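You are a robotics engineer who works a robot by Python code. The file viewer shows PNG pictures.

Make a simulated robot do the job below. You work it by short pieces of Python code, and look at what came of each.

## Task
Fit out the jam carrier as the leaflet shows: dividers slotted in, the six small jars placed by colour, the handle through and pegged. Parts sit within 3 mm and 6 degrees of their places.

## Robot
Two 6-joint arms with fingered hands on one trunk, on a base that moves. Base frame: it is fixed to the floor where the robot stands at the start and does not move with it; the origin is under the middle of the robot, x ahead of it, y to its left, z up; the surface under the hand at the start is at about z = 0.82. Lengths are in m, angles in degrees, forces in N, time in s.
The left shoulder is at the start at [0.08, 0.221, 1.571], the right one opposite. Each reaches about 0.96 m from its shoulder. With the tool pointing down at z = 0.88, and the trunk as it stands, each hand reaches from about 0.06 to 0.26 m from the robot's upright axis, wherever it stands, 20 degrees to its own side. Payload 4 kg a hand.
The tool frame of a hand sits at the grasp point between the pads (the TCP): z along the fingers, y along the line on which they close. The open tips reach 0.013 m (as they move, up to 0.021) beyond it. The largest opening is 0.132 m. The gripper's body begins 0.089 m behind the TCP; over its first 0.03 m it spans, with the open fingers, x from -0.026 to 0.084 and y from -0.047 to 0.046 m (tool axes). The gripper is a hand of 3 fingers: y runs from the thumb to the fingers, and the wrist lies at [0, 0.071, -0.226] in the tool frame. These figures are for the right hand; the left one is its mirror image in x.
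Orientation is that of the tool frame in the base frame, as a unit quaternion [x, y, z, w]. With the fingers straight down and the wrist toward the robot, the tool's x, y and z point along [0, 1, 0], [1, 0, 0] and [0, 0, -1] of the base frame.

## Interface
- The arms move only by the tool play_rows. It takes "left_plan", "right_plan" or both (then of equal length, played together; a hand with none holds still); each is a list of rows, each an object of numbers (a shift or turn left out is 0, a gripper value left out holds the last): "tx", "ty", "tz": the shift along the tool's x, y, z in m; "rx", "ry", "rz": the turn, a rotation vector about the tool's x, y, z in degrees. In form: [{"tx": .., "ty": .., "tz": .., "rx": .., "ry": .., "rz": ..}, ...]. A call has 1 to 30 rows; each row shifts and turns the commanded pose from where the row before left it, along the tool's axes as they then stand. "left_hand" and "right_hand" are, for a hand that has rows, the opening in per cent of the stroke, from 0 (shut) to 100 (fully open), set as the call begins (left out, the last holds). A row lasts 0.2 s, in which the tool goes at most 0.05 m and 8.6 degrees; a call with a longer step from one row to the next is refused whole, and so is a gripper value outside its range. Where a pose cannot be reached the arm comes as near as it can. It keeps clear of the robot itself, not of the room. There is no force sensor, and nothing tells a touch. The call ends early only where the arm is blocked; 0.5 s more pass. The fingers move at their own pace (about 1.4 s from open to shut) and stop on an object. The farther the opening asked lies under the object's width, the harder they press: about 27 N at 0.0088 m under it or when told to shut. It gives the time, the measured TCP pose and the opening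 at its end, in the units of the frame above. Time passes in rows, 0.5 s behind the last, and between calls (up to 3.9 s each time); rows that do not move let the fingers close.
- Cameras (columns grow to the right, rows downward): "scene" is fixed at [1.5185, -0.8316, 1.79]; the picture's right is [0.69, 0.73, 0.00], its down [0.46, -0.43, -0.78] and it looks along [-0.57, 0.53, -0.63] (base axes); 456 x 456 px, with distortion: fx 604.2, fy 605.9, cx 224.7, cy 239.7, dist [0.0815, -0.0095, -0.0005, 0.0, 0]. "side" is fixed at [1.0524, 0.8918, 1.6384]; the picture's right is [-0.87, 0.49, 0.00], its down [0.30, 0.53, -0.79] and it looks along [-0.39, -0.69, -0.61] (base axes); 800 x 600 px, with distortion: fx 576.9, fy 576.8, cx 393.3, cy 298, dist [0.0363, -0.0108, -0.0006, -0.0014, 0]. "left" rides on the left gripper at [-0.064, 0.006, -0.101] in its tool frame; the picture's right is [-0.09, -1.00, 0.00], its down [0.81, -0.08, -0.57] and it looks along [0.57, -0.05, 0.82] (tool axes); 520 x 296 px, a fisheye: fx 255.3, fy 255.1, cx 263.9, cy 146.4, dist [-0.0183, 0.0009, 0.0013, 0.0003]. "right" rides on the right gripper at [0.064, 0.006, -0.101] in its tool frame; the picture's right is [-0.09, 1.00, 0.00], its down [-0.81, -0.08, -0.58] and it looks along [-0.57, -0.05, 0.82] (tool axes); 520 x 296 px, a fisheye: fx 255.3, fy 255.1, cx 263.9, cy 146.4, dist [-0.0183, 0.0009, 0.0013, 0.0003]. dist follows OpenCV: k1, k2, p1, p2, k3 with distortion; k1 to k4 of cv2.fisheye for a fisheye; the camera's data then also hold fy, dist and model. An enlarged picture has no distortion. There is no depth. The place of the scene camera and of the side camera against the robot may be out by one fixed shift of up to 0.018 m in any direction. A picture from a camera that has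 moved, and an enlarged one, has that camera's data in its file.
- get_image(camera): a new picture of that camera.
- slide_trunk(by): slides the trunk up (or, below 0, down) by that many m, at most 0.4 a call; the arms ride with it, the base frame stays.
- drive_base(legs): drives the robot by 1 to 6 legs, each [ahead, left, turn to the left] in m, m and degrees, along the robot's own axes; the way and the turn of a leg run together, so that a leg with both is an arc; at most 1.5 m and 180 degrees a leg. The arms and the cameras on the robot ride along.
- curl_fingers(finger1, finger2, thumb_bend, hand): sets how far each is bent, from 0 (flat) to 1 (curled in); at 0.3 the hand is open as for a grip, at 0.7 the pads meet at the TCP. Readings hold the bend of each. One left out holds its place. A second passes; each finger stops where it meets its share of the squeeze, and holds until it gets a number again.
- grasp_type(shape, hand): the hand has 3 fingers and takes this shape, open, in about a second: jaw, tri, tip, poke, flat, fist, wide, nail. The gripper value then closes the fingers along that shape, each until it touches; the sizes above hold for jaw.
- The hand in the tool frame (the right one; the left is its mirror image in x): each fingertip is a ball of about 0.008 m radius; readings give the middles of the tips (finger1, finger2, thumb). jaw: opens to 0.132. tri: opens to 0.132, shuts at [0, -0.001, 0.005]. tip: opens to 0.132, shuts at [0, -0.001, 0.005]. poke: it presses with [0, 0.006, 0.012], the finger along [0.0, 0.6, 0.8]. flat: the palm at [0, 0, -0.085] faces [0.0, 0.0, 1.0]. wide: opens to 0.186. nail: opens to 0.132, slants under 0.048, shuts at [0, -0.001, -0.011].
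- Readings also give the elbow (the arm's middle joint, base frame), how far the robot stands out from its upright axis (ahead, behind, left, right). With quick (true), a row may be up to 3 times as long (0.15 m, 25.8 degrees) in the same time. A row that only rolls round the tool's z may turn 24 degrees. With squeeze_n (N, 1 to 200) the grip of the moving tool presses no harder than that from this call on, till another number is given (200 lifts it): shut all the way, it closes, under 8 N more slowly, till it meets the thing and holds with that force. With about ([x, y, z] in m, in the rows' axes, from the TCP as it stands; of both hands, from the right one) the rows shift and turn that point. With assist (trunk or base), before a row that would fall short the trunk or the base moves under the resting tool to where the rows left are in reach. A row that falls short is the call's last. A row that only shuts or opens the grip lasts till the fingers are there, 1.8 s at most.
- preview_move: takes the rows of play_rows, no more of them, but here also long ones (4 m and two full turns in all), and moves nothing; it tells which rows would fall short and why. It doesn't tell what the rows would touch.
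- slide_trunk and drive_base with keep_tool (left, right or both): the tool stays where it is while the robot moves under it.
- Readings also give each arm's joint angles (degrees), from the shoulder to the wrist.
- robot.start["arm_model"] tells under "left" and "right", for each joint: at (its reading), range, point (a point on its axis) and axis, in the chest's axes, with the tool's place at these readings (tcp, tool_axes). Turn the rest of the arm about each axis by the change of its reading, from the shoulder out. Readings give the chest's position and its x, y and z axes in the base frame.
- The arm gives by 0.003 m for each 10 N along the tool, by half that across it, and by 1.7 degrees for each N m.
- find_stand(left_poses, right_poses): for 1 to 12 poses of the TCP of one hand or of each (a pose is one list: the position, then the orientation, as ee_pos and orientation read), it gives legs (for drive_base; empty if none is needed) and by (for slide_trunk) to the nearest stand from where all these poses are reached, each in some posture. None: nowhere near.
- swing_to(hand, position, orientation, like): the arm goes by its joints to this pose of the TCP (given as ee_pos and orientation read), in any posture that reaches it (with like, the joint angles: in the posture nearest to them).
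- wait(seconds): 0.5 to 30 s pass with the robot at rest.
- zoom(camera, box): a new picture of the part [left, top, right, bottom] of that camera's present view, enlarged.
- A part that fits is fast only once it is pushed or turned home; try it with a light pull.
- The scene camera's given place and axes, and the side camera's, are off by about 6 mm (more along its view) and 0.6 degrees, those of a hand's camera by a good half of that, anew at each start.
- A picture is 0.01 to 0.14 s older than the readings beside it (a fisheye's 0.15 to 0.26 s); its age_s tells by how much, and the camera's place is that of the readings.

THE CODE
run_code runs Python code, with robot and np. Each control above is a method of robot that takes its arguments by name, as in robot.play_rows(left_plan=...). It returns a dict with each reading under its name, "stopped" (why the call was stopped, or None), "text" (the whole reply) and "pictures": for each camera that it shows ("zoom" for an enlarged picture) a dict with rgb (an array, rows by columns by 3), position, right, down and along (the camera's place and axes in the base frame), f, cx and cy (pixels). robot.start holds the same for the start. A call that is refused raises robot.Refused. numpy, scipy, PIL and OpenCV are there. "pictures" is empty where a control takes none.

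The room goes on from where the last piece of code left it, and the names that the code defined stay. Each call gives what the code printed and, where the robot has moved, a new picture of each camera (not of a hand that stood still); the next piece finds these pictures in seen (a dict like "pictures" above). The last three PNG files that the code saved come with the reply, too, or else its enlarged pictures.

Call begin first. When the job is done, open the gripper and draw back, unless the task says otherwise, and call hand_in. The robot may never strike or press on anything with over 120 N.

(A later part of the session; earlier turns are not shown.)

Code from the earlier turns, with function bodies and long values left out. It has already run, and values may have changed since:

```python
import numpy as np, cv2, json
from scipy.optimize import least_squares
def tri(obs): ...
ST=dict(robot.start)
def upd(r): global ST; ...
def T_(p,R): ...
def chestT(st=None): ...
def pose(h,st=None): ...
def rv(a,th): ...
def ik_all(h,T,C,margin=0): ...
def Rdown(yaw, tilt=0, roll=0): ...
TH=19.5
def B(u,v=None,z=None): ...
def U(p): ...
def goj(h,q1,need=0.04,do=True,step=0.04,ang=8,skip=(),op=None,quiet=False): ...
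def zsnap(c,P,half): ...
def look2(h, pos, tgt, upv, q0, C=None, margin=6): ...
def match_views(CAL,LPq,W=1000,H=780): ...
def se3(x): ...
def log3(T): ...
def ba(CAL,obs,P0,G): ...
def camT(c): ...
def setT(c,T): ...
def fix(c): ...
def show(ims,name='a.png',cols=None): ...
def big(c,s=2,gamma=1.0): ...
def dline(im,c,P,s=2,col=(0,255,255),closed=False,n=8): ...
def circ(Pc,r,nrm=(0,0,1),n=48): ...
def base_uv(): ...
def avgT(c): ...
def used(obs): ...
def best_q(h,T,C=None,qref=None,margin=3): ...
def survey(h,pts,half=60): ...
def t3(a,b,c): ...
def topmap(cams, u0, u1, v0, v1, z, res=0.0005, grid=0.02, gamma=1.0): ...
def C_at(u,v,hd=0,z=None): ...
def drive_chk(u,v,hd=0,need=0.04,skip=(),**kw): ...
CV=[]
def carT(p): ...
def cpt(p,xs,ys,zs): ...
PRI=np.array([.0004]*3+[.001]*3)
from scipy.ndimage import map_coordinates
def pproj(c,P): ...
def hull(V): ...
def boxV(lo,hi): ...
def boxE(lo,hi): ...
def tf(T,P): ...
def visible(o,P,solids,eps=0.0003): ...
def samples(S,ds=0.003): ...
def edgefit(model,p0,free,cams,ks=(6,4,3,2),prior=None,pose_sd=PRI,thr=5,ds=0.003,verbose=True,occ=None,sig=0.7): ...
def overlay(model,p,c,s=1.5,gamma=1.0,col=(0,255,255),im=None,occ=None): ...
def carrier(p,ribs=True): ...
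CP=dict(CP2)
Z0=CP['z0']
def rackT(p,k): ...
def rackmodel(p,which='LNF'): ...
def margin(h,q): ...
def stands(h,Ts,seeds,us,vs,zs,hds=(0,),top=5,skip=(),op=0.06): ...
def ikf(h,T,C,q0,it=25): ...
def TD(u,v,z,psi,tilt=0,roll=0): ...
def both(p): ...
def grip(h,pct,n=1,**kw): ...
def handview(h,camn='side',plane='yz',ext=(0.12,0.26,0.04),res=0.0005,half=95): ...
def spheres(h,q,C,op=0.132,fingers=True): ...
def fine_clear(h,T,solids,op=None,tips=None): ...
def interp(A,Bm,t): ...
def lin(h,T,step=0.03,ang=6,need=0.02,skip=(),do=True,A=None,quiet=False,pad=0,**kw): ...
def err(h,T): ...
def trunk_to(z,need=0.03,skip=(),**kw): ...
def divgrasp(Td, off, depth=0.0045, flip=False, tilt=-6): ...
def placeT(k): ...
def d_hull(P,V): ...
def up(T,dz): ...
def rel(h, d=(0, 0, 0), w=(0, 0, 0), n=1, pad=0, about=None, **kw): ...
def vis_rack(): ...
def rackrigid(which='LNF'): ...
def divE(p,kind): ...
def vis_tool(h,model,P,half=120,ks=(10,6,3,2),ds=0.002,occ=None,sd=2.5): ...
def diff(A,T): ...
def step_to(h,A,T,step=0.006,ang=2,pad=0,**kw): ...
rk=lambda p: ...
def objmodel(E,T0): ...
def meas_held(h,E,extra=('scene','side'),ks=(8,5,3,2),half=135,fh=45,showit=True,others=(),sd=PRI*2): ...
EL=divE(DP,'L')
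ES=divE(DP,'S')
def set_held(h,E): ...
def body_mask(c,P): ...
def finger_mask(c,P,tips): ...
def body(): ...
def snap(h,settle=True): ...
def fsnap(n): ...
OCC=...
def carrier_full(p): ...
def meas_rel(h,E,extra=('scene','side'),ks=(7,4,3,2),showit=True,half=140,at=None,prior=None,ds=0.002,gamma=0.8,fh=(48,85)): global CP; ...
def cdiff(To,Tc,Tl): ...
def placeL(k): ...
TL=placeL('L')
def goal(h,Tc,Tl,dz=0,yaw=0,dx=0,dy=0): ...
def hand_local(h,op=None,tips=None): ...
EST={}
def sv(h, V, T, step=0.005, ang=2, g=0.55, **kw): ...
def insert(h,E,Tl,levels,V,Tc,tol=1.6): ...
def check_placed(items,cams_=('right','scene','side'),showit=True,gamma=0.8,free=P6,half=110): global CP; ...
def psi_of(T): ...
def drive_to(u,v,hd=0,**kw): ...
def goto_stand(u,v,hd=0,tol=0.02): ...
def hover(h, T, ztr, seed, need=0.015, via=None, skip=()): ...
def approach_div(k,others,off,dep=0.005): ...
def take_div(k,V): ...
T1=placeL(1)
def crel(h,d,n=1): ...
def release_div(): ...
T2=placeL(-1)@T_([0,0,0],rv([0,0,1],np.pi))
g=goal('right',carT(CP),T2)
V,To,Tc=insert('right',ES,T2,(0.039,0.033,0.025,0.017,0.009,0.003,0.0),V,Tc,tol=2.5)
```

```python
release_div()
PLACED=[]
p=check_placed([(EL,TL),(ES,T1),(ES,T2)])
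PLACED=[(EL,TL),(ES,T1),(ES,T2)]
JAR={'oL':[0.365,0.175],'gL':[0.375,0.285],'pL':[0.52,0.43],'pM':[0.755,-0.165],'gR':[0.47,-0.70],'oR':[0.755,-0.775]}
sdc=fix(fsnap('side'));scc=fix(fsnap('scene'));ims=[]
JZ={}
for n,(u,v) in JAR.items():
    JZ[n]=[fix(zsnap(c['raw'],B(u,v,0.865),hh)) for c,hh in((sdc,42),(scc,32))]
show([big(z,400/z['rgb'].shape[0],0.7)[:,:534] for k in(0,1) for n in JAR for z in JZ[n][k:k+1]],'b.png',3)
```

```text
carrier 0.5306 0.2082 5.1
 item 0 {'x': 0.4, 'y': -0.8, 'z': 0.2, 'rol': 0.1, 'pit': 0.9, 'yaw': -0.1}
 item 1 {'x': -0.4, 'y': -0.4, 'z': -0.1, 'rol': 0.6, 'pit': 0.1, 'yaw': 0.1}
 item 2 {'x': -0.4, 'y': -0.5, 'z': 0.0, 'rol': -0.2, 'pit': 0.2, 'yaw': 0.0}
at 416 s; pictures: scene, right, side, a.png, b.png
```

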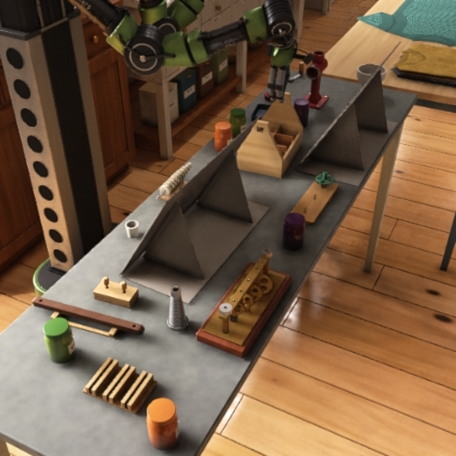

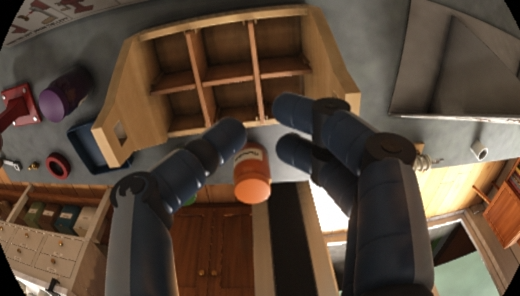

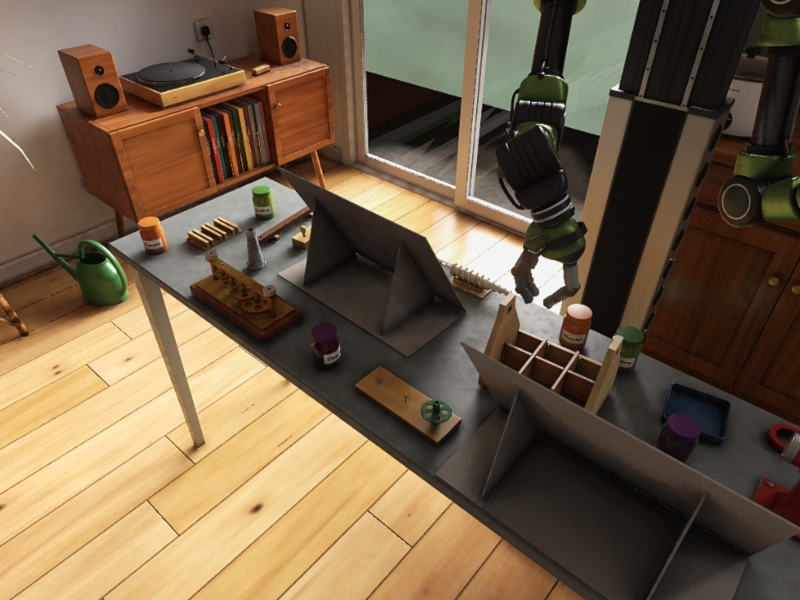

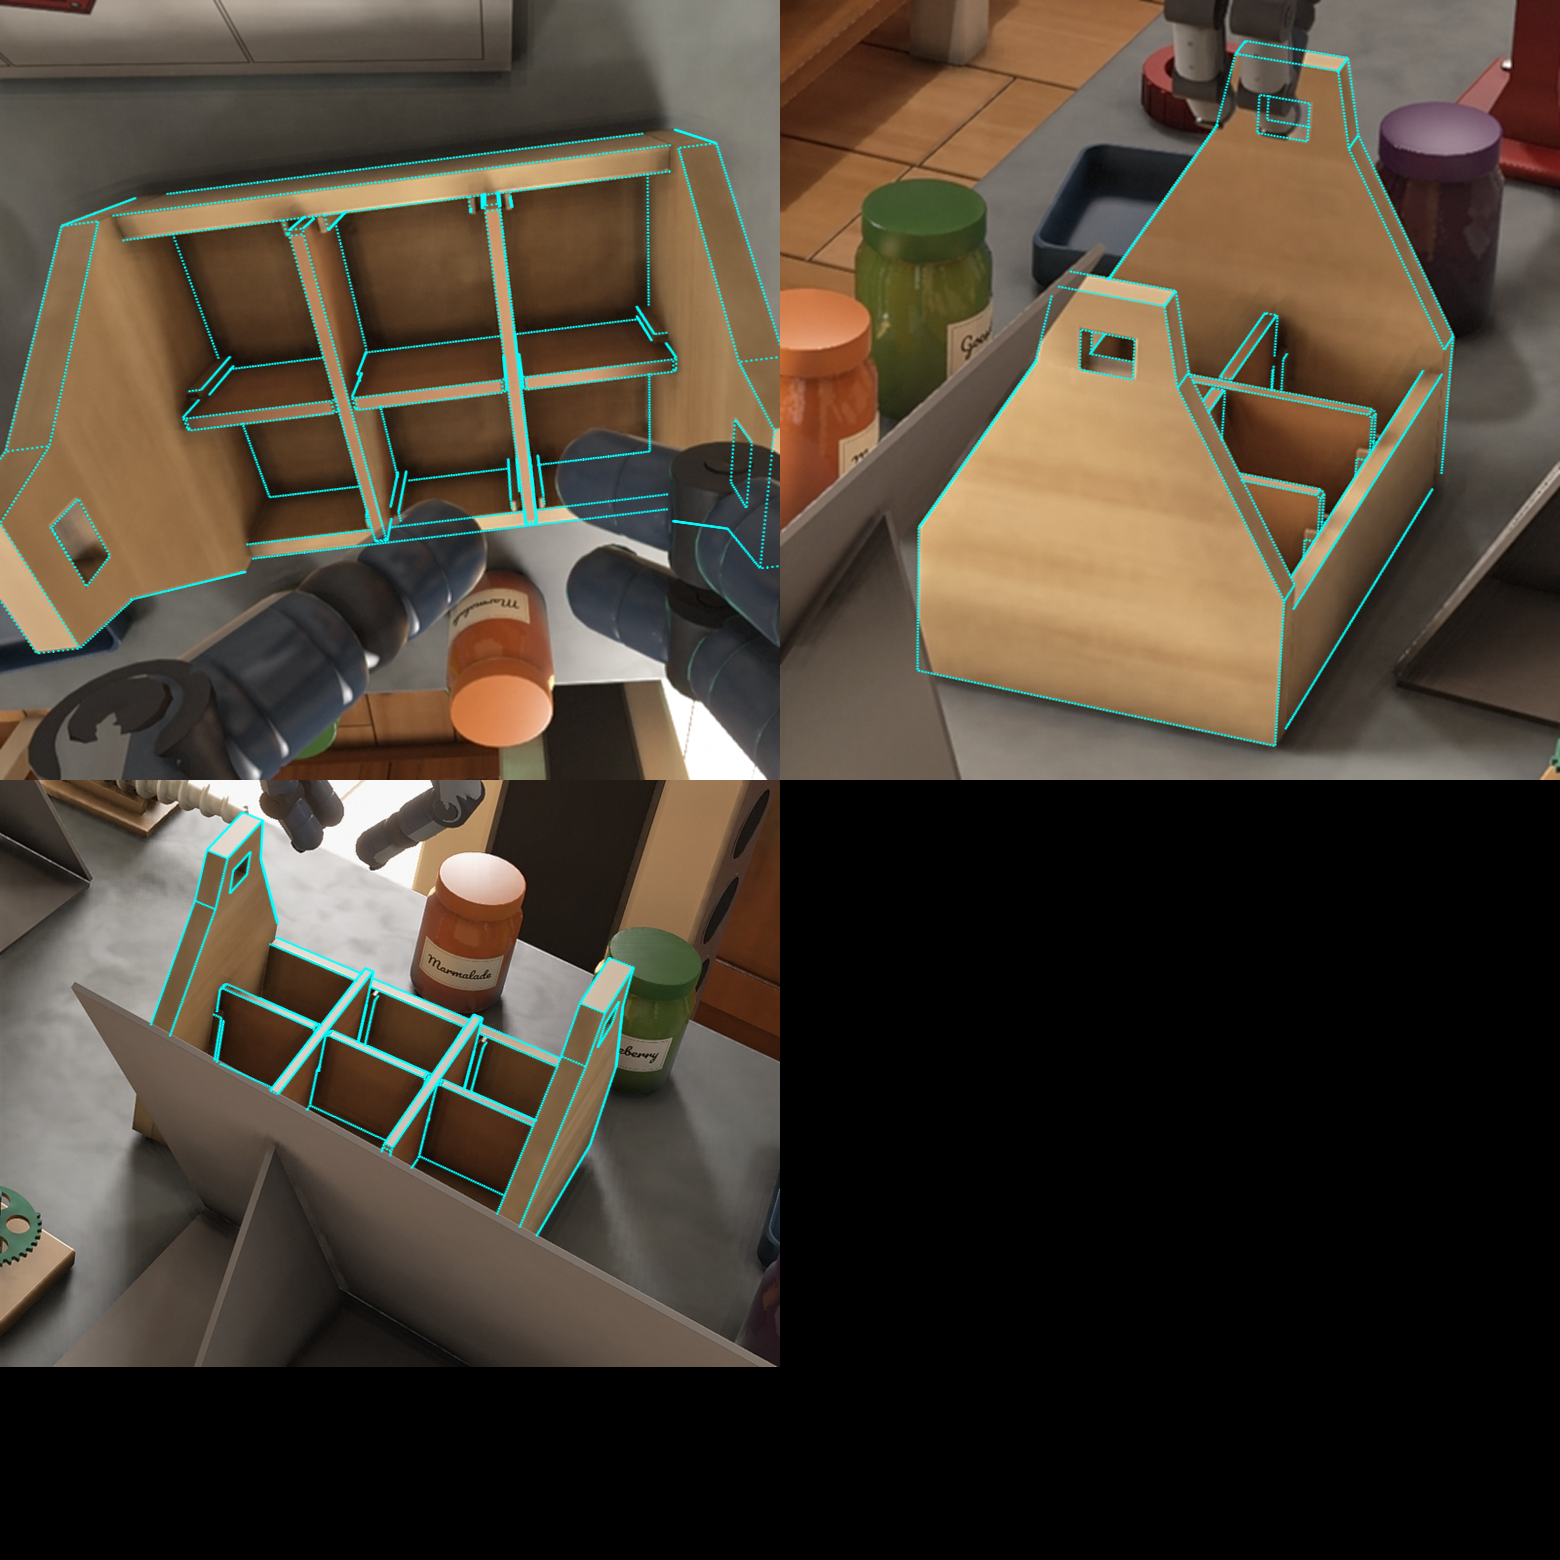

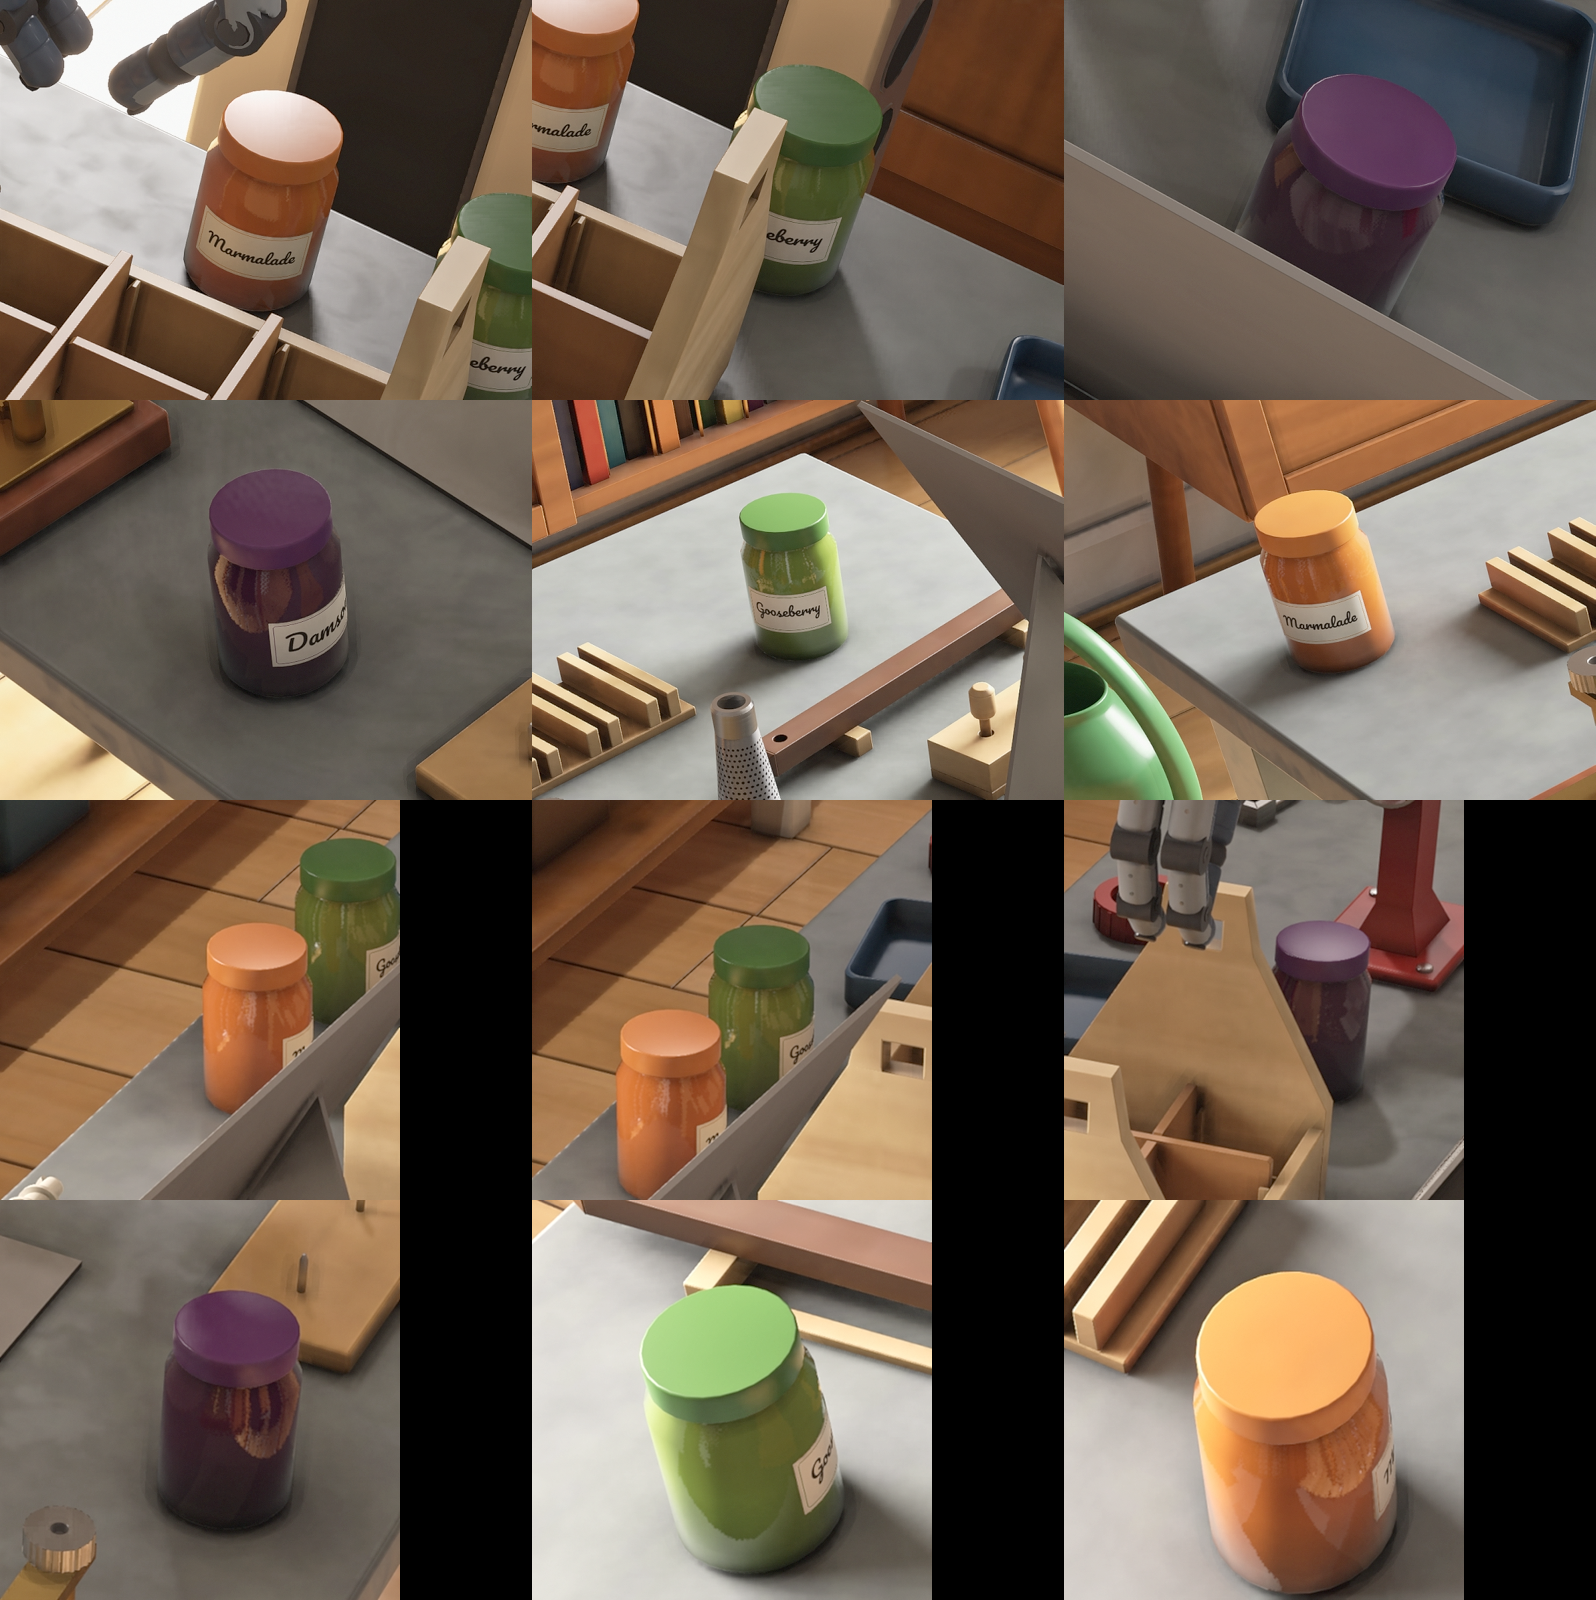

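```python
def seg3(S):
    S=np.array(S,float)
    return S if S.shape[1]==3 else np.concatenate([S,S[:,:1]],1)
def samples(S,ds=0.003):
    n=np.maximum(1,(np.linalg.norm(S[:,1]-S[:,0],axis=1)/ds).astype(int));I=np.repeat(np.arange(len(S)),n)
    return I,(np.arange(len(I))-np.repeat(np.cumsum(n)-n,n)+.5)/n[I]
def silh(o,S,I,P):
    N=S[I,2]-S[I,0];l=np.linalg.norm(N,axis=1);D=P-o;ax=S[I,1]-S[I,0];ax/=np.linalg.norm(ax,axis=1)[:,None]
    D=D-ax*(D*ax).sum(1)[:,None];D/=np.maximum(np.linalg.norm(D,axis=1),1e-9)[:,None]
    return (l<1e-7)|(np.abs((N*D).sum(1))/np.maximum(l,1e-9)<0.066)
def edgefit(model,p0,free,cams,ks=(6,4,3,2),prior=None,pose_sd=PRI,thr=5,ds=0.003,verbose=True,occ=None,sig=0.7):
    prior=prior or {};sc_={k:(0.3 if k[:3] in('yaw','pit','rol') else 0.001) for k in free}
    par=[id(c['raw'].get('parent',c['raw'])) for c in cams];up_=list(dict.fromkeys(par));gi=[up_.index(a) for a in par];nf=len(free)
    x=np.zeros(nf+6*len(up_));ims=[cv2.GaussianBlur(c['rgb'].astype(np.float32),(0,0),0.7) for c in cams];T0=[camT(c) for c in cams]
    def unpack(x):
        q=dict(p0)
        for k,v in zip(free,x): q[k]=p0[k]+v*sc_[k]
        cs=[]
        for c,T,g in zip(cams,T0,gi):
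            d=x[nf+6*g:nf+6*g+6]*pose_sd;N=T.copy();N[:3,3]+=d[:3];N[:3,:3]=cv2.Rodrigues(d[3:])[0]@N[:3,:3];cs.append(setT(c,N))
        return q,cs
    for k in ks:
        q,cs=unpack(x);S,sol=model(q);S=seg3(S);sol=[hull(V) for V in sol]+(occ or []);I,Tt=samples(S,ds);M=[]
        P=S[I,0]+(S[I,1]-S[I,0])*Tt[:,None];Dn=S[I,1]-S[I,0];Dn/=np.linalg.norm(Dn,axis=1)[:,None]
        for c,im in zip(cs,ims):
            H,W=im.shape[:2];ok=(((P-c['position'])@c['along'])>0.02)&silh(c['position'],S,I,P)
            uv=pproj(c,P);t=pproj(c,P+Dn*0.001)-uv;tl=np.linalg.norm(t,axis=1);t/=np.maximum(tl,1e-9)[:,None];n=np.c_[-t[:,1],t[:,0]]
            ok&=(uv[:,0]>k+3)&(uv[:,0]<W-k-4)&(uv[:,1]>k+3)&(uv[:,1]<H-k-4)&(tl>0.25*c['f']*0.001/np.linalg.norm(P-c['position'],axis=1))
            j=np.where(ok)[0]
            if len(j): j=j[visible(c['position'],P[j],sol)&finger_mask(c,P[j],c['raw'].get('parent',c['raw']).get('tips'))]
            if len(j)==0: M.append((j,np.zeros((0,2)),np.zeros((0,2))));continue
            s=np.arange(-k-1,k+1.01,0.5);G=0
            for w in(-1.5,0,1.5):
                xy=uv[j,None]+n[j,None]*s[None,:,None]+t[j,None]*w
                G=G+np.stack([map_coordinates(im[...,ch],[xy[...,1],xy[...,0]],order=1) for ch in range(3)],-1)/3
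            g=np.linalg.norm(G[:,2:]-G[:,:-2],axis=2);ss=s[1:-1];pk=(g[:,1:-1]>=g[:,2:])&(g[:,1:-1]>=g[:,:-2])
            sco=np.where(pk,g[:,1:-1]*np.exp(-0.5*(ss[1:-1]/(k*0.7))**2),0);b=sco.argmax(1)+1;a=np.arange(len(j));good=(sco.max(1)>0)&(g[a,b]>thr)
            den=g[a,b-1]-2*g[a,b]+g[a,b+1];off=ss[b]+0.25*(g[a,b-1]-g[a,b+1])/np.where(np.abs(den)<1e-6,-1e-6,den)
            M.append((j[good],(uv[j]+n[j]*off[:,None])[good],n[j][good]))
        cache={};sg=max(sig,k/4)
        def f(x):
            q,cs=unpack(x);key=x[:nf].tobytes()
            if key not in cache:
                S=np.asarray(model(q)[0]);cache[key]=S[I,0]+(S[I,1]-S[I,0])*Tt[:,None]
            P=cache[key]
            r=np.concatenate([((pproj(c,P[j])-m)*n).sum(1) for c,(j,m,n) in zip(cs,M) if len(j)]+[np.zeros(0)])/sg
            r=np.sign(r)*np.sqrt(np.log1p(r**2))*0.6
            return np.r_[r,x[nf:],[x[i]*sc_[k_]/prior.get(k_,sc_[k_]*20) for i,k_ in enumerate(free)]]
        def jac(x):
            r0=f(x);return np.array([(f(x+np.eye(len(x))[i]*1e-3)-r0)/1e-3 for i in range(len(x))]).T
        res=least_squares(f,x,jac,max_nfev=14,method='lm');x=res.x
    q,cs=unpack(x);npt=sum(len(m[0]) for m in M)
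    sd_=np.sqrt(np.diag(np.linalg.inv(res.jac.T@res.jac)));edgefit.npts=[len(m[0]) for m in M];edgefit.sd={k:sd_[i]*sc_[k] for i,k in enumerate(free)}
    edgefit.med=np.median(np.sqrt(np.expm1((res.fun[:npt]/0.6)**2)))*sg if npt else 9
    if verbose: print('pts',edgefit.npts,'med px %.2f'%edgefit.med,{k:(round(float(q[k]),4),round(float(edgefit.sd[k]),4)) for k in free})
    return q,cs
def overlay(model,p,c,s=1.5,gamma=1.0,col=(0,255,255),im=None,occ=None):
    S,sol=model(p);S=seg3(S);sol=[hull(V) for V in sol]+(occ or []);I,Tt=samples(S,0.0015);P=S[I,0]+(S[I,1]-S[I,0])*Tt[:,None]
    P=P[(((P-c['position'])@c['along'])>0.02)&silh(c['position'],S,I,P)];P=P[visible(c['position'],P,sol)];P=P[finger_mask(c,P,c['raw'].get('parent',c['raw']).get('tips'))];im=big(c,s,gamma) if im is None else im
    for u,v in (pproj(c,P)+.5)*s-.5:
        if 0<=u<im.shape[1] and 0<=v<im.shape[0]: cv2.circle(im,(int(u*16),int(v*16)),9,col,-1,cv2.LINE_AA,4)
    return im
def ring(r,z,n=48,a0=0,a1=360):
    t=np.radians(np.linspace(a0,a1,n+1));P=np.c_[r*np.cos(t),r*np.sin(t),np.full(n+1,z)];return np.stack([P[:-1],P[1:],P[:-1]],1)
def gens(r,z0,z1,n=48,r1=None):
    t=np.arange(n)*2*np.pi/n;d=np.c_[np.cos(t),np.sin(t),0*t];a=d*r+[0,0,z0];return np.stack([a,d*(r1 or r)+[0,0,z1],a+d*0.01],1)
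def prism(rz,n=24):
    t=np.arange(n)*2*np.pi/n;return np.vstack([np.c_[r*np.cos(t),r*np.sin(t),np.full(n,z)] for r,z in rz])
def jarE(p,label=True):
    # origin at the middle of the bottom; the label faces +x
    g=type('o',(),p);S=[ring(g.rl,g.Hj),ring(g.rl,g.hl),gens(g.rl,g.hl+.001,g.Hj-.001),gens(g.rb,0.006,g.hb)]
    if label:
        a=g.yawla;S+=[ring(g.rb,g.l0,16,-a,a),ring(g.rb,g.l1,16,-a,a)]
        for s in(-1,1): d=np.array([np.cos(np.radians(a)),s*np.sin(np.radians(a)),0])*g.rb;S.append(np.array([[d+[0,0,g.l0],d+[0,0,g.l1],d+[0,0,g.l0]]]))
    return np.vstack(S),[prism([(g.rl,g.hl),(g.rl,g.Hj)]),prism([(g.rb-.003,0),(g.rb,0.004),(g.rb,g.hb),(g.rl-.002,g.hl)])]
JP=dict(rl=0.0245,rb=0.027,Hj=0.086,hl=0.073,hb=0.06,l0=0.02,l1=0.047,yawla=50)
def jarT(u,v,yaw,z=None): return T_(B(u,v,Z0 if z is None else z),rv([0,0,1],np.radians(TH+yaw)))
LID={'oL':[(283,127),(257,943-800)],'gL':[(818-532,104),(761-532,945-800)],'pL':[(1379-1064,131),(1322-1064,940-800)],'pM':[(270,507-400),(237,1323-1200)],'gR':[(783-532,514-400),(720-532,1341-1200)],'oR':[(1303-1064,514-400),(1284-1064,1346-1200)]}
YAW0={'oL':5,'gL':-8,'pL':-150,'pM':105,'gR':40,'oR':50}
for n in LID:
    P,r=tri([(z,np.array(uv)*z['rgb'].shape[0]/400) for z,uv in zip(JZ[n],LID[n])]);print(n,U(P),r);JAR[n]=[U(P)[0],U(P)[1],YAW0[n]]
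def jarmodel(names):
    def m(p):
        E=jarE(p);Ts=[jarT(p['u'+n],p['v'+n],p['yaw'+n],p['z']) for n in names]
        return np.vstack([tf(T,E[0]) for T in Ts]),[tf(T,V) for T in Ts for V in E[1]]
    return m
p0=dict(JP,z=Z0-0.001);p0.update({k+n:JAR[n][i] for n in JAR for i,k in enumerate(('u','v','yaw'))})
show([overlay(jarmodel([n]),p0,z,400/z['rgb'].shape[0],0.7)[:,:534] for k in(0,1) for n in JAR for z in JZ[n][k:k+1]],'b.png',3)
```

```text
oL [0.3803 0.1898 0.9024] [0.0007 0.0007]
gL [0.379  0.2919 0.9021] [0.0001 0.0001]
pL [0.5328 0.4461 0.9014] [0.0002 0.0002]
pM [ 0.752  -0.15    0.9015] [0.0001 0.0001]
gR [ 0.4671 -0.6953  0.9004] [0.0001 0.0001]
oR [ 0.754  -0.7676  0.8999] [0.0002 0.0002]
at 416 s; pictures: b.png
```

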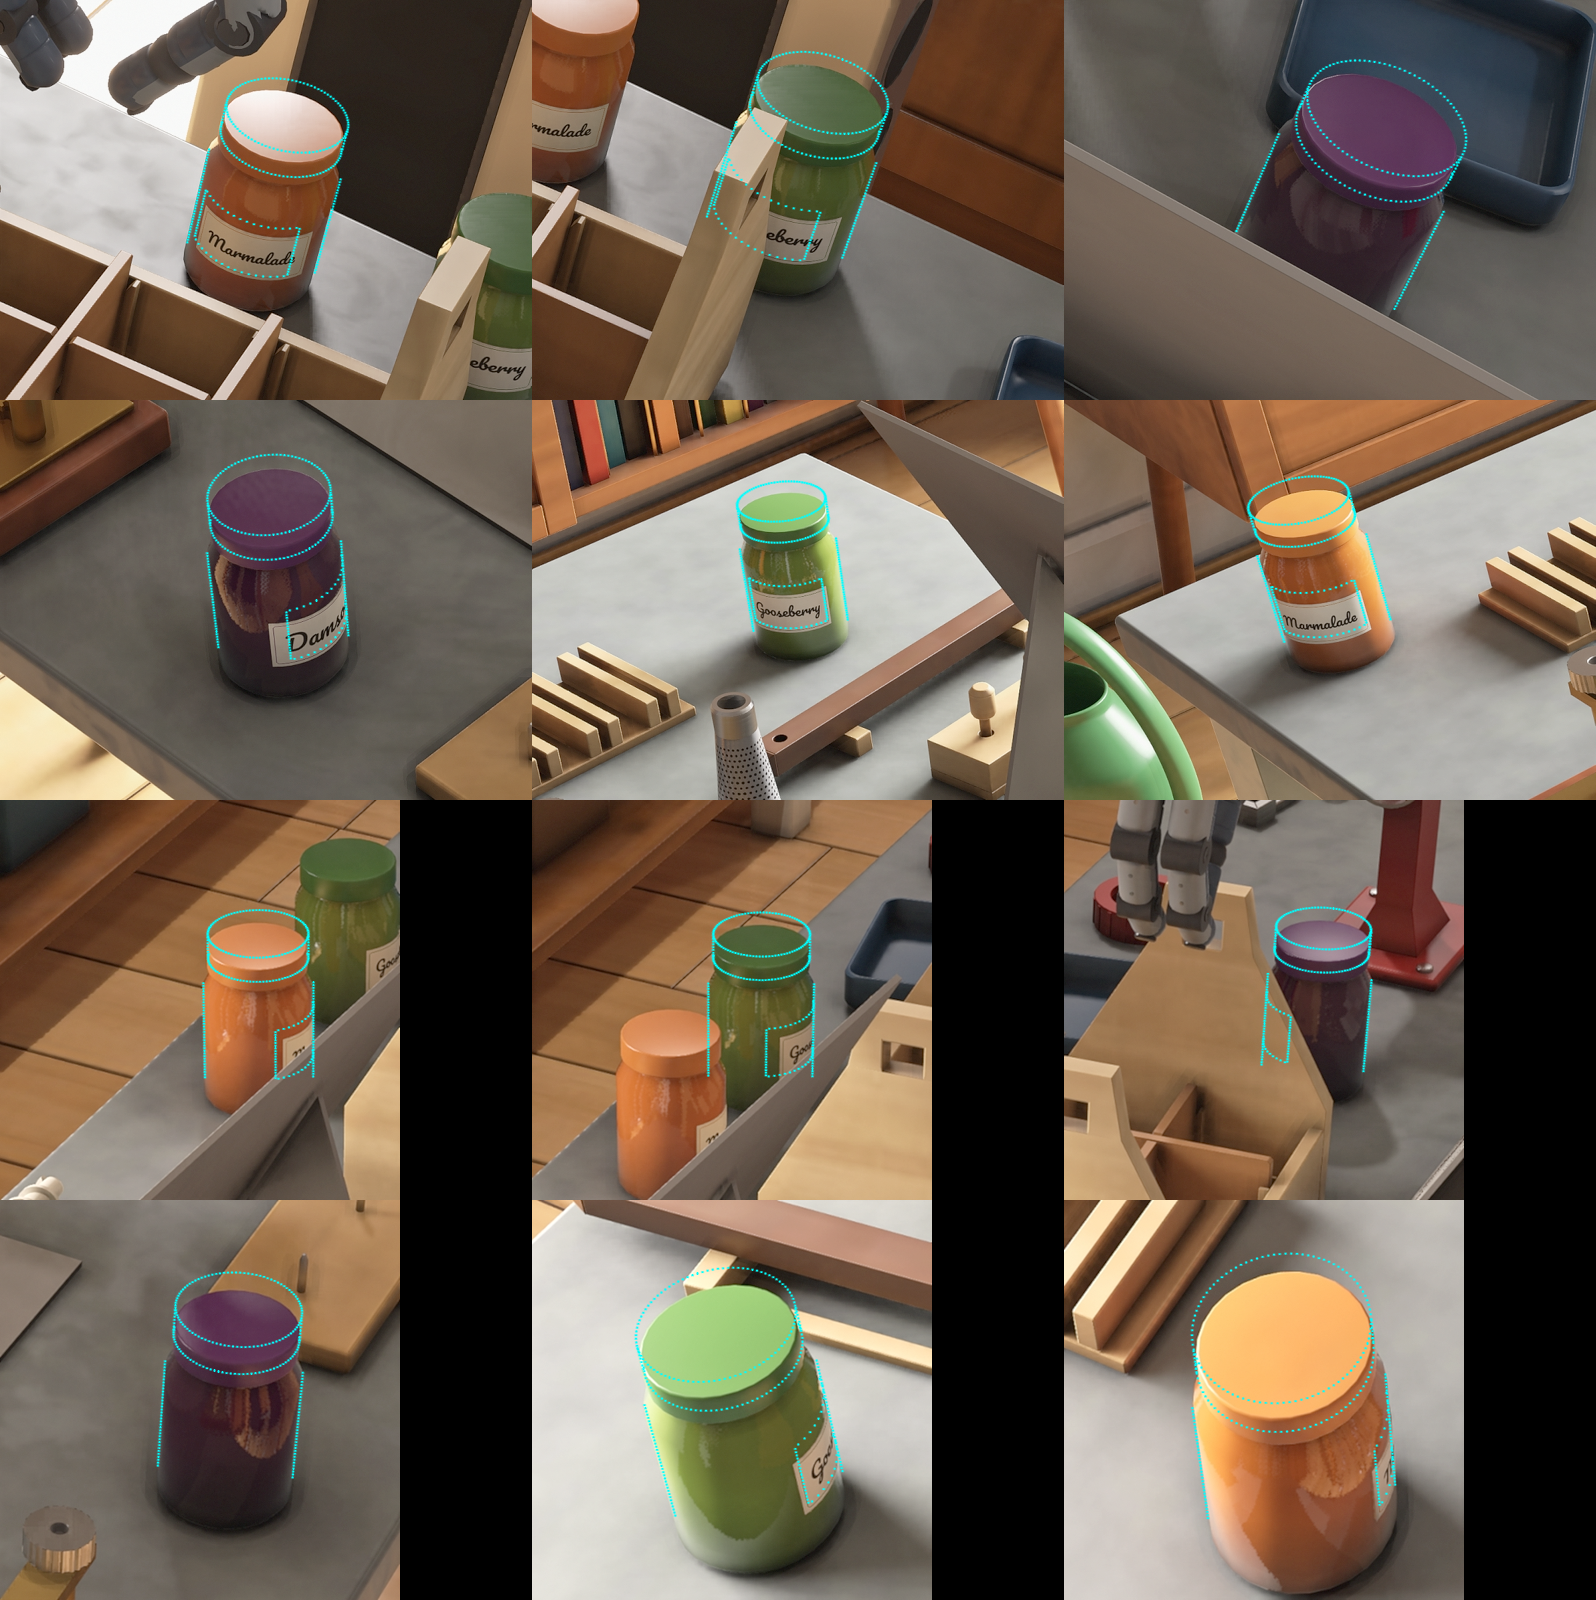

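```python
JP.update(Hj=0.079,hl=0.067,hb=0.055,l0=0.017,l1=0.040,rl=0.024,yawla=50)
for n,y in dict(oL=13,gL=10,pL=-170,pM=92,gR=42,oR=52).items(): JAR[n][2]=y
ZJ=dict(oL=0.8233,gL=0.8231,pL=0.8225,pM=0.8225,gR=0.8214,oR=0.821)
def jarmodel(names):
    def m(p):
        E=jarE(p);Ts=[jarT(p['u'+n],p['v'+n],p['yaw'+n],p['z'+n]) for n in names]
        return np.vstack([tf(T,E[0]) for T in Ts]),[tf(T,V) for T in Ts for V in E[1]]
    return m
p0=dict(JP);p0.update({k+n:JAR[n][i] for n in JAR for i,k in enumerate(('u','v','yaw'))});p0.update({'z'+n:ZJ[n] for n in JAR})
occ=OCC+[hull(V) for V in carrier(CP,False)[1]]
names=['oL','pM','gR','oR'];free=['rl','rb','hl','l0','l1','yawla']+[k+n for n in names for k in('u','v','yaw','z')]
p1,cs=edgefit(jarmodel(names),p0,free,[z for n in names for z in JZ[n]],ks=(14,9,5,3),ds=0.002,occ=occ,pose_sd=PRI*0.3,prior={'yaw'+n:15 for n in names})
names=['gL','pL'];free=[k+n for n in names for k in('u','v','yaw','z')]
p1,cs=edgefit(jarmodel(names),p1,free,[z for n in names for z in JZ[n]],ks=(14,9,5,3),ds=0.002,occ=occ,pose_sd=PRI*0.3,prior={'yaw'+n:15 for n in names})
JP={k:p1[k] for k in JP};JAR={n:[p1['u'+n],p1['v'+n],p1['yaw'+n]] for n in JAR};ZJ={n:p1['z'+n] for n in JAR}
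ims=[overlay(jarmodel([n]),p1,z,400/z['rgb'].shape[0],0.7,occ=occ)[:,:534] for k in(0,) for n in JAR for z in JZ[n][k:k+1]]
ims+=[overlay(jarmodel(['pL']),p1,z,400/520,0.7,occ=occ) for z in (CV[1][1][2],CV[0][1][2])]
show(ims,'b.png',3)
```

```text
pts [185, 131, 160, 120, 178, 159, 185, 154] med px 0.40 {'rl': (0.024, 0.0), 'rb': (0.027, 0.0), 'hl': (0.0672, 0.0001), 'l0': (0.0168, 0.0001), 'l1': (0.0408, 0.0001), 'yawla': (54.4325, 0.1592), 'uoL': (0.3798, 0.0005), 'voL': (0.1886, 0.0003), 'yawoL': (18.5885, 0.3245), 'zoL': (0.823, 0.0004), 'upM': (0.7518, 0.0003), 'vpM': (-0.1512, 0.0003), 'yawpM': (93.5747, 0.2809), 'zpM': (0.8217, 0.0003), 'ugR': (0.467, 0.0004), 'vgR': (-0.6965, 0.0003), 'yawgR': (41.0228, 0.2315), 'zgR': (0.8227, 0.0004), 'uoR': (0.7541, 0.0003), 'voR': (-0.7677, 0.0003), 'yawoR': (48.6095, 0.2831), 'zoR': (0.8219, 0.0004)}
pts [118, 109, 114, 99] med px 0.24 {'ugL': (0.379, 0.0005), 'vgL': (0.2917, 0.0004), 'yawgL': (11.6202, 0.3187), 'zgL': (0.8229, 0.0005), 'upL': (0.5329, 0.0005), 'vpL': (0.4457, 0.0003), 'yawpL': (-175.7268, 1.2248), 'zpL': (0.8227, 0.0005)}
at 416 s; pictures: b.png
```

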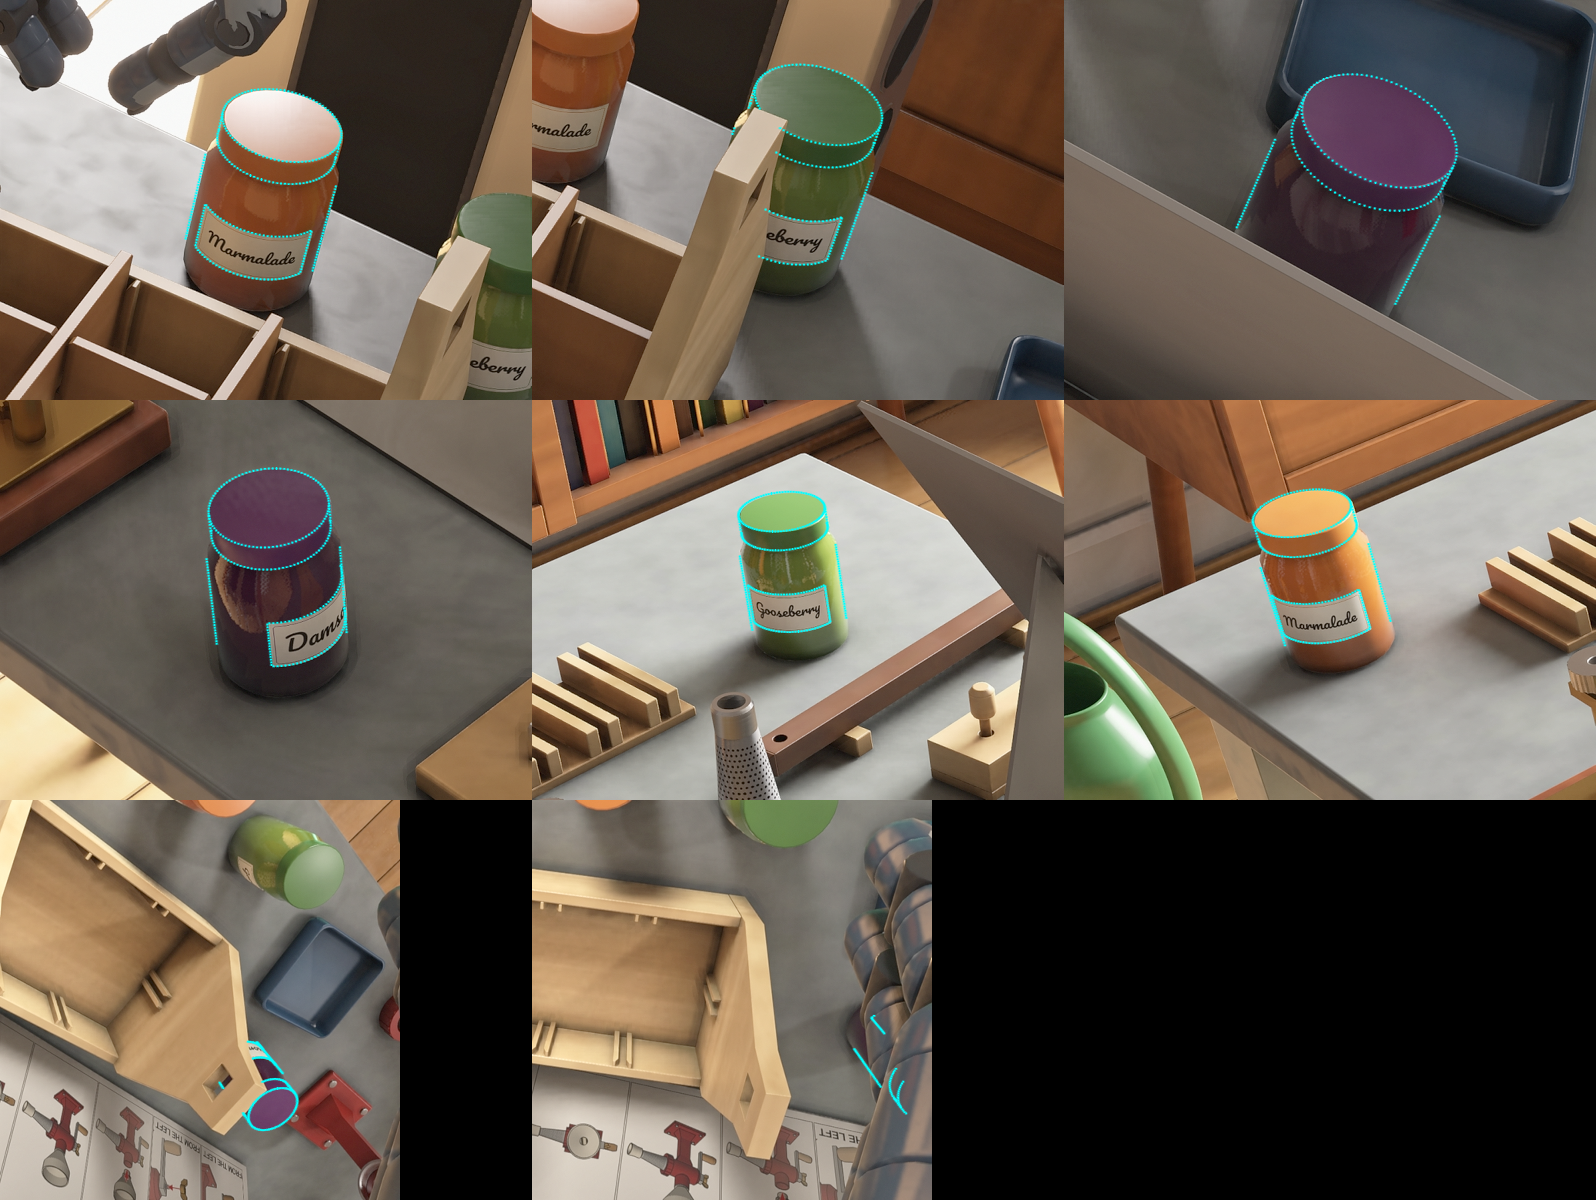

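```python
EJ=jarE(JP);PY=0.0315
CELL={'BL':(PY,2*PY),'BM':(PY,0),'BR':(PY,-2*PY),'FL':(-PY,2*PY),'FM':(-PY,0),'FR':(-PY,-2*PY)}
def cellT(k,yaw=180): return T_([*CELL[k],CP['tf']],rv([0,0,1],np.radians(yaw)))
def d_cyl(P,c,r,z0,z1):
    dr=np.hypot(P[:,0]-c[0],P[:,1]-c[1])-r;dz=np.maximum(z0-P[:,2],P[:,2]-z1)
    return np.where((dr>0)&(dz>0),np.hypot(dr,dz),np.maximum(dr,dz))
def jartips(extra=0.0): return [[0.012,0.0297+extra,0.0055],[-0.012,0.0297+extra,0.0055],[0,-0.033-extra,0.0037]]
def jargrasp(Tj,psi,hc=0.0055,tilt=0,roll=0):
    # psi: heading of tool +y in the frame of Tj's parent; tips hc under the lid's top
    R=Rdown(psi,tilt,roll);ctr_=Tj[:3,3]+[0,0,JP['Hj']-hc];return T_(ctr_-R@np.array([0,0.0016,0.0046]),R)
Ti=np.linalg.inv(carT(CP));SOLC=[tf(Ti,V) for V in carrier(CP,False)[1]];HC=[hull(V) for V in SOLC]
def cell_clear(k,psi,present,hc=0.0055,tilt=0,roll=0,extra=0.0025,h='right',parts=False):
    T=jargrasp(cellT(k),psi,hc,tilt,roll);Lp,Lr,nf=hand_local(h,tips=jartips(extra));P=tf(T,Lp)
    dw=min(((P@E[:,:3].T+E[:,3]).max(1)-Lr).min() for E in HC)
    dj=min([9]+[min((d_cyl(P,CELL[n],0.024,0,0.087)-Lr).min(),(d_cyl(P,CELL[n],0.027,0,0.068)-Lr).min()) for n in present])
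    return (dw,dj) if parts else min(dw,dj)
for k,pres in [('BM',[]),('BL',['BM']),('BR',['BM','BL']),('BL',[]),('BM',['BL','BR']),('FM',['BL','BM','BR']),('FL',['BL','BM','BR','FM']),('FL',['BL','BM','BR']),('FM',['BL','BM','BR','FL','FR'])]:
    print(k,pres,' '.join('%d:%.0f'%(a,c*1e3) for a in range(0,360,10) for c in[cell_clear(k,a,pres)] if c>-0.002))
```

```text
BM [] 0:10 10:10 20:10 30:14 40:20 50:22 60:22 70:22 80:22 90:22 100:22 110:22 120:23 130:23 140:23 150:18 160:13 170:10 180:10 190:10 200:14 210:23 220:23 230:23 240:23 250:22 260:22 270:22 280:22 290:22 300:22 310:22 320:22 330:22 340:22 350:11
BL ['BM'] 0:7 10:3 20:-2 170:-1 180:7 190:7 200:6 210:2 340:-1 350:7
BR ['BM', 'BL'] 0:7 10:7 20:-1 150:2 160:6 170:7 180:7 190:-1 340:-2 350:3
BL [] 0:7 10:3 20:-2 170:-1 180:7 190:7 200:6 210:2 340:-1 350:7
BM ['BL', 'BR'] 0:10 10:10 20:10 30:11 40:4 50:-2 130:-2 140:4 150:11 160:13 170:10 180:10 190:10 200:14 210:11 220:4 230:-2 310:-2 320:4 330:11 340:16 350:11
FM ['BL', 'BM', 'BR'] 40:-2 50:4 60:11 70:14 80:18 90:22 100:22 110:21 120:17 130:15 140:8 150:2 210:2 220:8 230:15 240:17 250:21 260:22 270:22 280:18 290:14 300:11 310:4 320:-2
FL ['BL', 'BM', 'BR', 'FM'] 
FL ['BL', 'BM', 'BR'] 
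FM ['BL', 'BM', 'BR', 'FL', 'FR'] 40:-2 50:-2 130:-2 140:4 150:2 210:2 220:4 230:-2 310:-2 320:-2
at 416 s; pictures: none, as the robot has not moved
```

```python
lin('right',up(pose('right'),0.03),need=0.01)
trunk_to(1.56)
sdc=fix(fsnap('side'));P=B(0.45,0.05,1.17);d=P-sdc['position'];d/=np.linalg.norm(d)
zz=np.array([0,0,-1.])-d*(-d[2]);zz/=np.linalg.norm(zz)
for sg in(1,-1):
    T=T_(P,np.array([sg*d,np.cross(zz,sg*d),zz]).T);print(sg,[np.round(q) for q in ik_all('right',T,chestT(),3)])
```

```text
lin rows 1 margin 17 clear 0.051 ('carrier', np.int64(43)) [-25.  41.   0.  74.  34. -98. 122.]
  err mm/deg (array([-0. ,  0.9, -0.1]), array([ 0.11, -0.02, -0.  ]))
trunk 1.5574 clear 0.078
1 [array([ -33.,    6.,    0.,  122.,  -43., -103.,  -95.]), array([-33.,   6.,   0., 122., 137., 103.,  85.])]
-1 [array([ -12.,    8.,    0.,  120.,   48., -108.,   89.]), array([ -12.,    8.,    0.,  120., -132.,  108.,  -91.])]
at 419 s; pictures: scene, right, left, side
```

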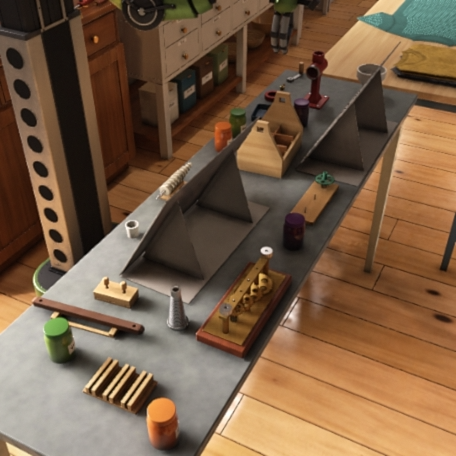

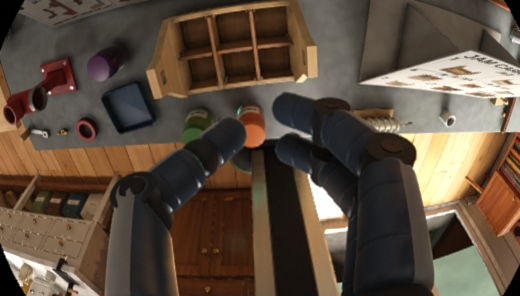

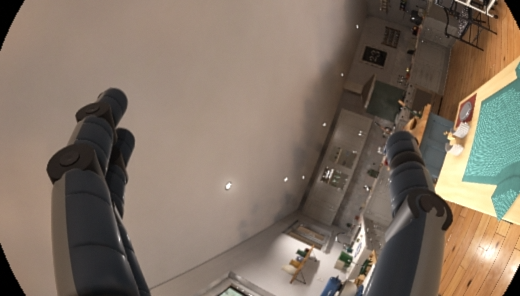

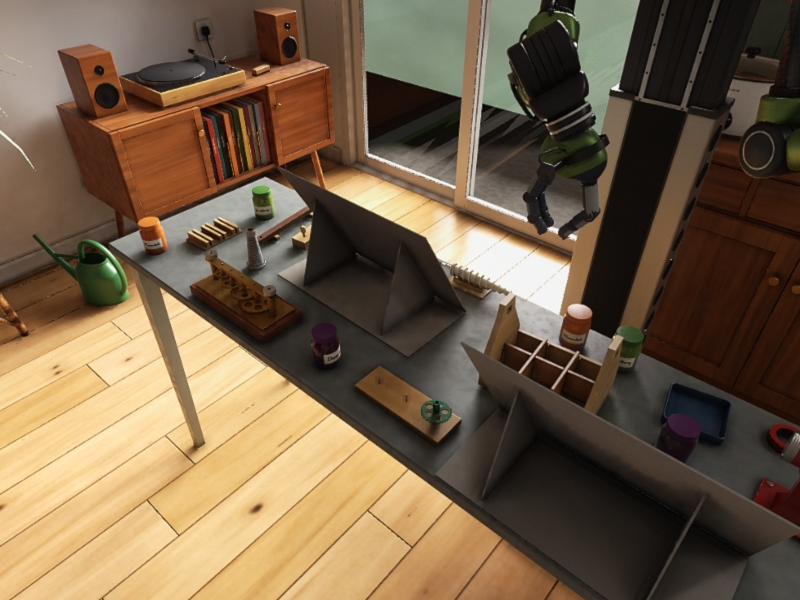

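```python
if goj('right',(-12,8,0,120,48,-108,89)):
    ims=[];BT=[]
    for a,b in((0.3,0.3),(0.36,0.68),(0.42,0.62),(0.48,0.56),(0.54,0.48),(0.62,0.40)):
        upd(robot.curl_fingers(finger1=a,finger2=a,thumb_bend=b,hand='right'));upd(robot.wait(seconds=0.8))
        print(a,b,ST['right_bend'],ST['right_fingertips'],ST['right_opening']);BT.append((a,b,ST['right_fingertips']));ims.append(handview('right',ext=(0.1,0.11,0.03),res=0.0004,half=70))
    show(ims,'a.png',3)
```

```text
rows 5 clear (np.float64(0.13207972606730228), 'stand1', np.int64(11))
right [-12.2, 8.2, 0.0, 119.6, 47.9, -107.4, 89.1] [0.4563 0.0528 1.1673]
0.3 0.3 [0.31, 0.31, 0.31] [[0.0124, 0.072, 0.0064], [-0.0121, 0.0721, 0.0048], [0.0004, -0.0753, 0.004]] 0.1326
0.36 0.68 [0.36, 0.36, 0.68] [[0.0119, 0.0642, 0.0056], [-0.0129, 0.0642, 0.006], [0.0003, -0.013, 0.0035]] 0.0621
0.42 0.62 [0.41, 0.42, 0.62] [[0.0116, 0.0547, 0.0063], [-0.012, 0.0549, 0.0052], [0.0001, -0.0214, 0.0051]] 0.0632
0.48 0.56 [0.48, 0.48, 0.56] [[0.0122, 0.0449, 0.0058], [-0.0122, 0.0451, 0.0056], [-0.0002, -0.0321, 0.004]] 0.0629
0.54 0.48 [0.53, 0.54, 0.48] [[0.0125, 0.0345, 0.0057], [-0.012, 0.0351, 0.0061], [-0.0002, -0.0447, 0.0041]] 0.0663
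0.62 0.4 [0.62, 0.62, 0.39] [[0.0124, 0.0213, 0.0048], [-0.0123, 0.0214, 0.0045], [-0.0007, -0.059, 0.0043]] 0.0662
at 432 s; pictures: scene, right, side, a.png
```

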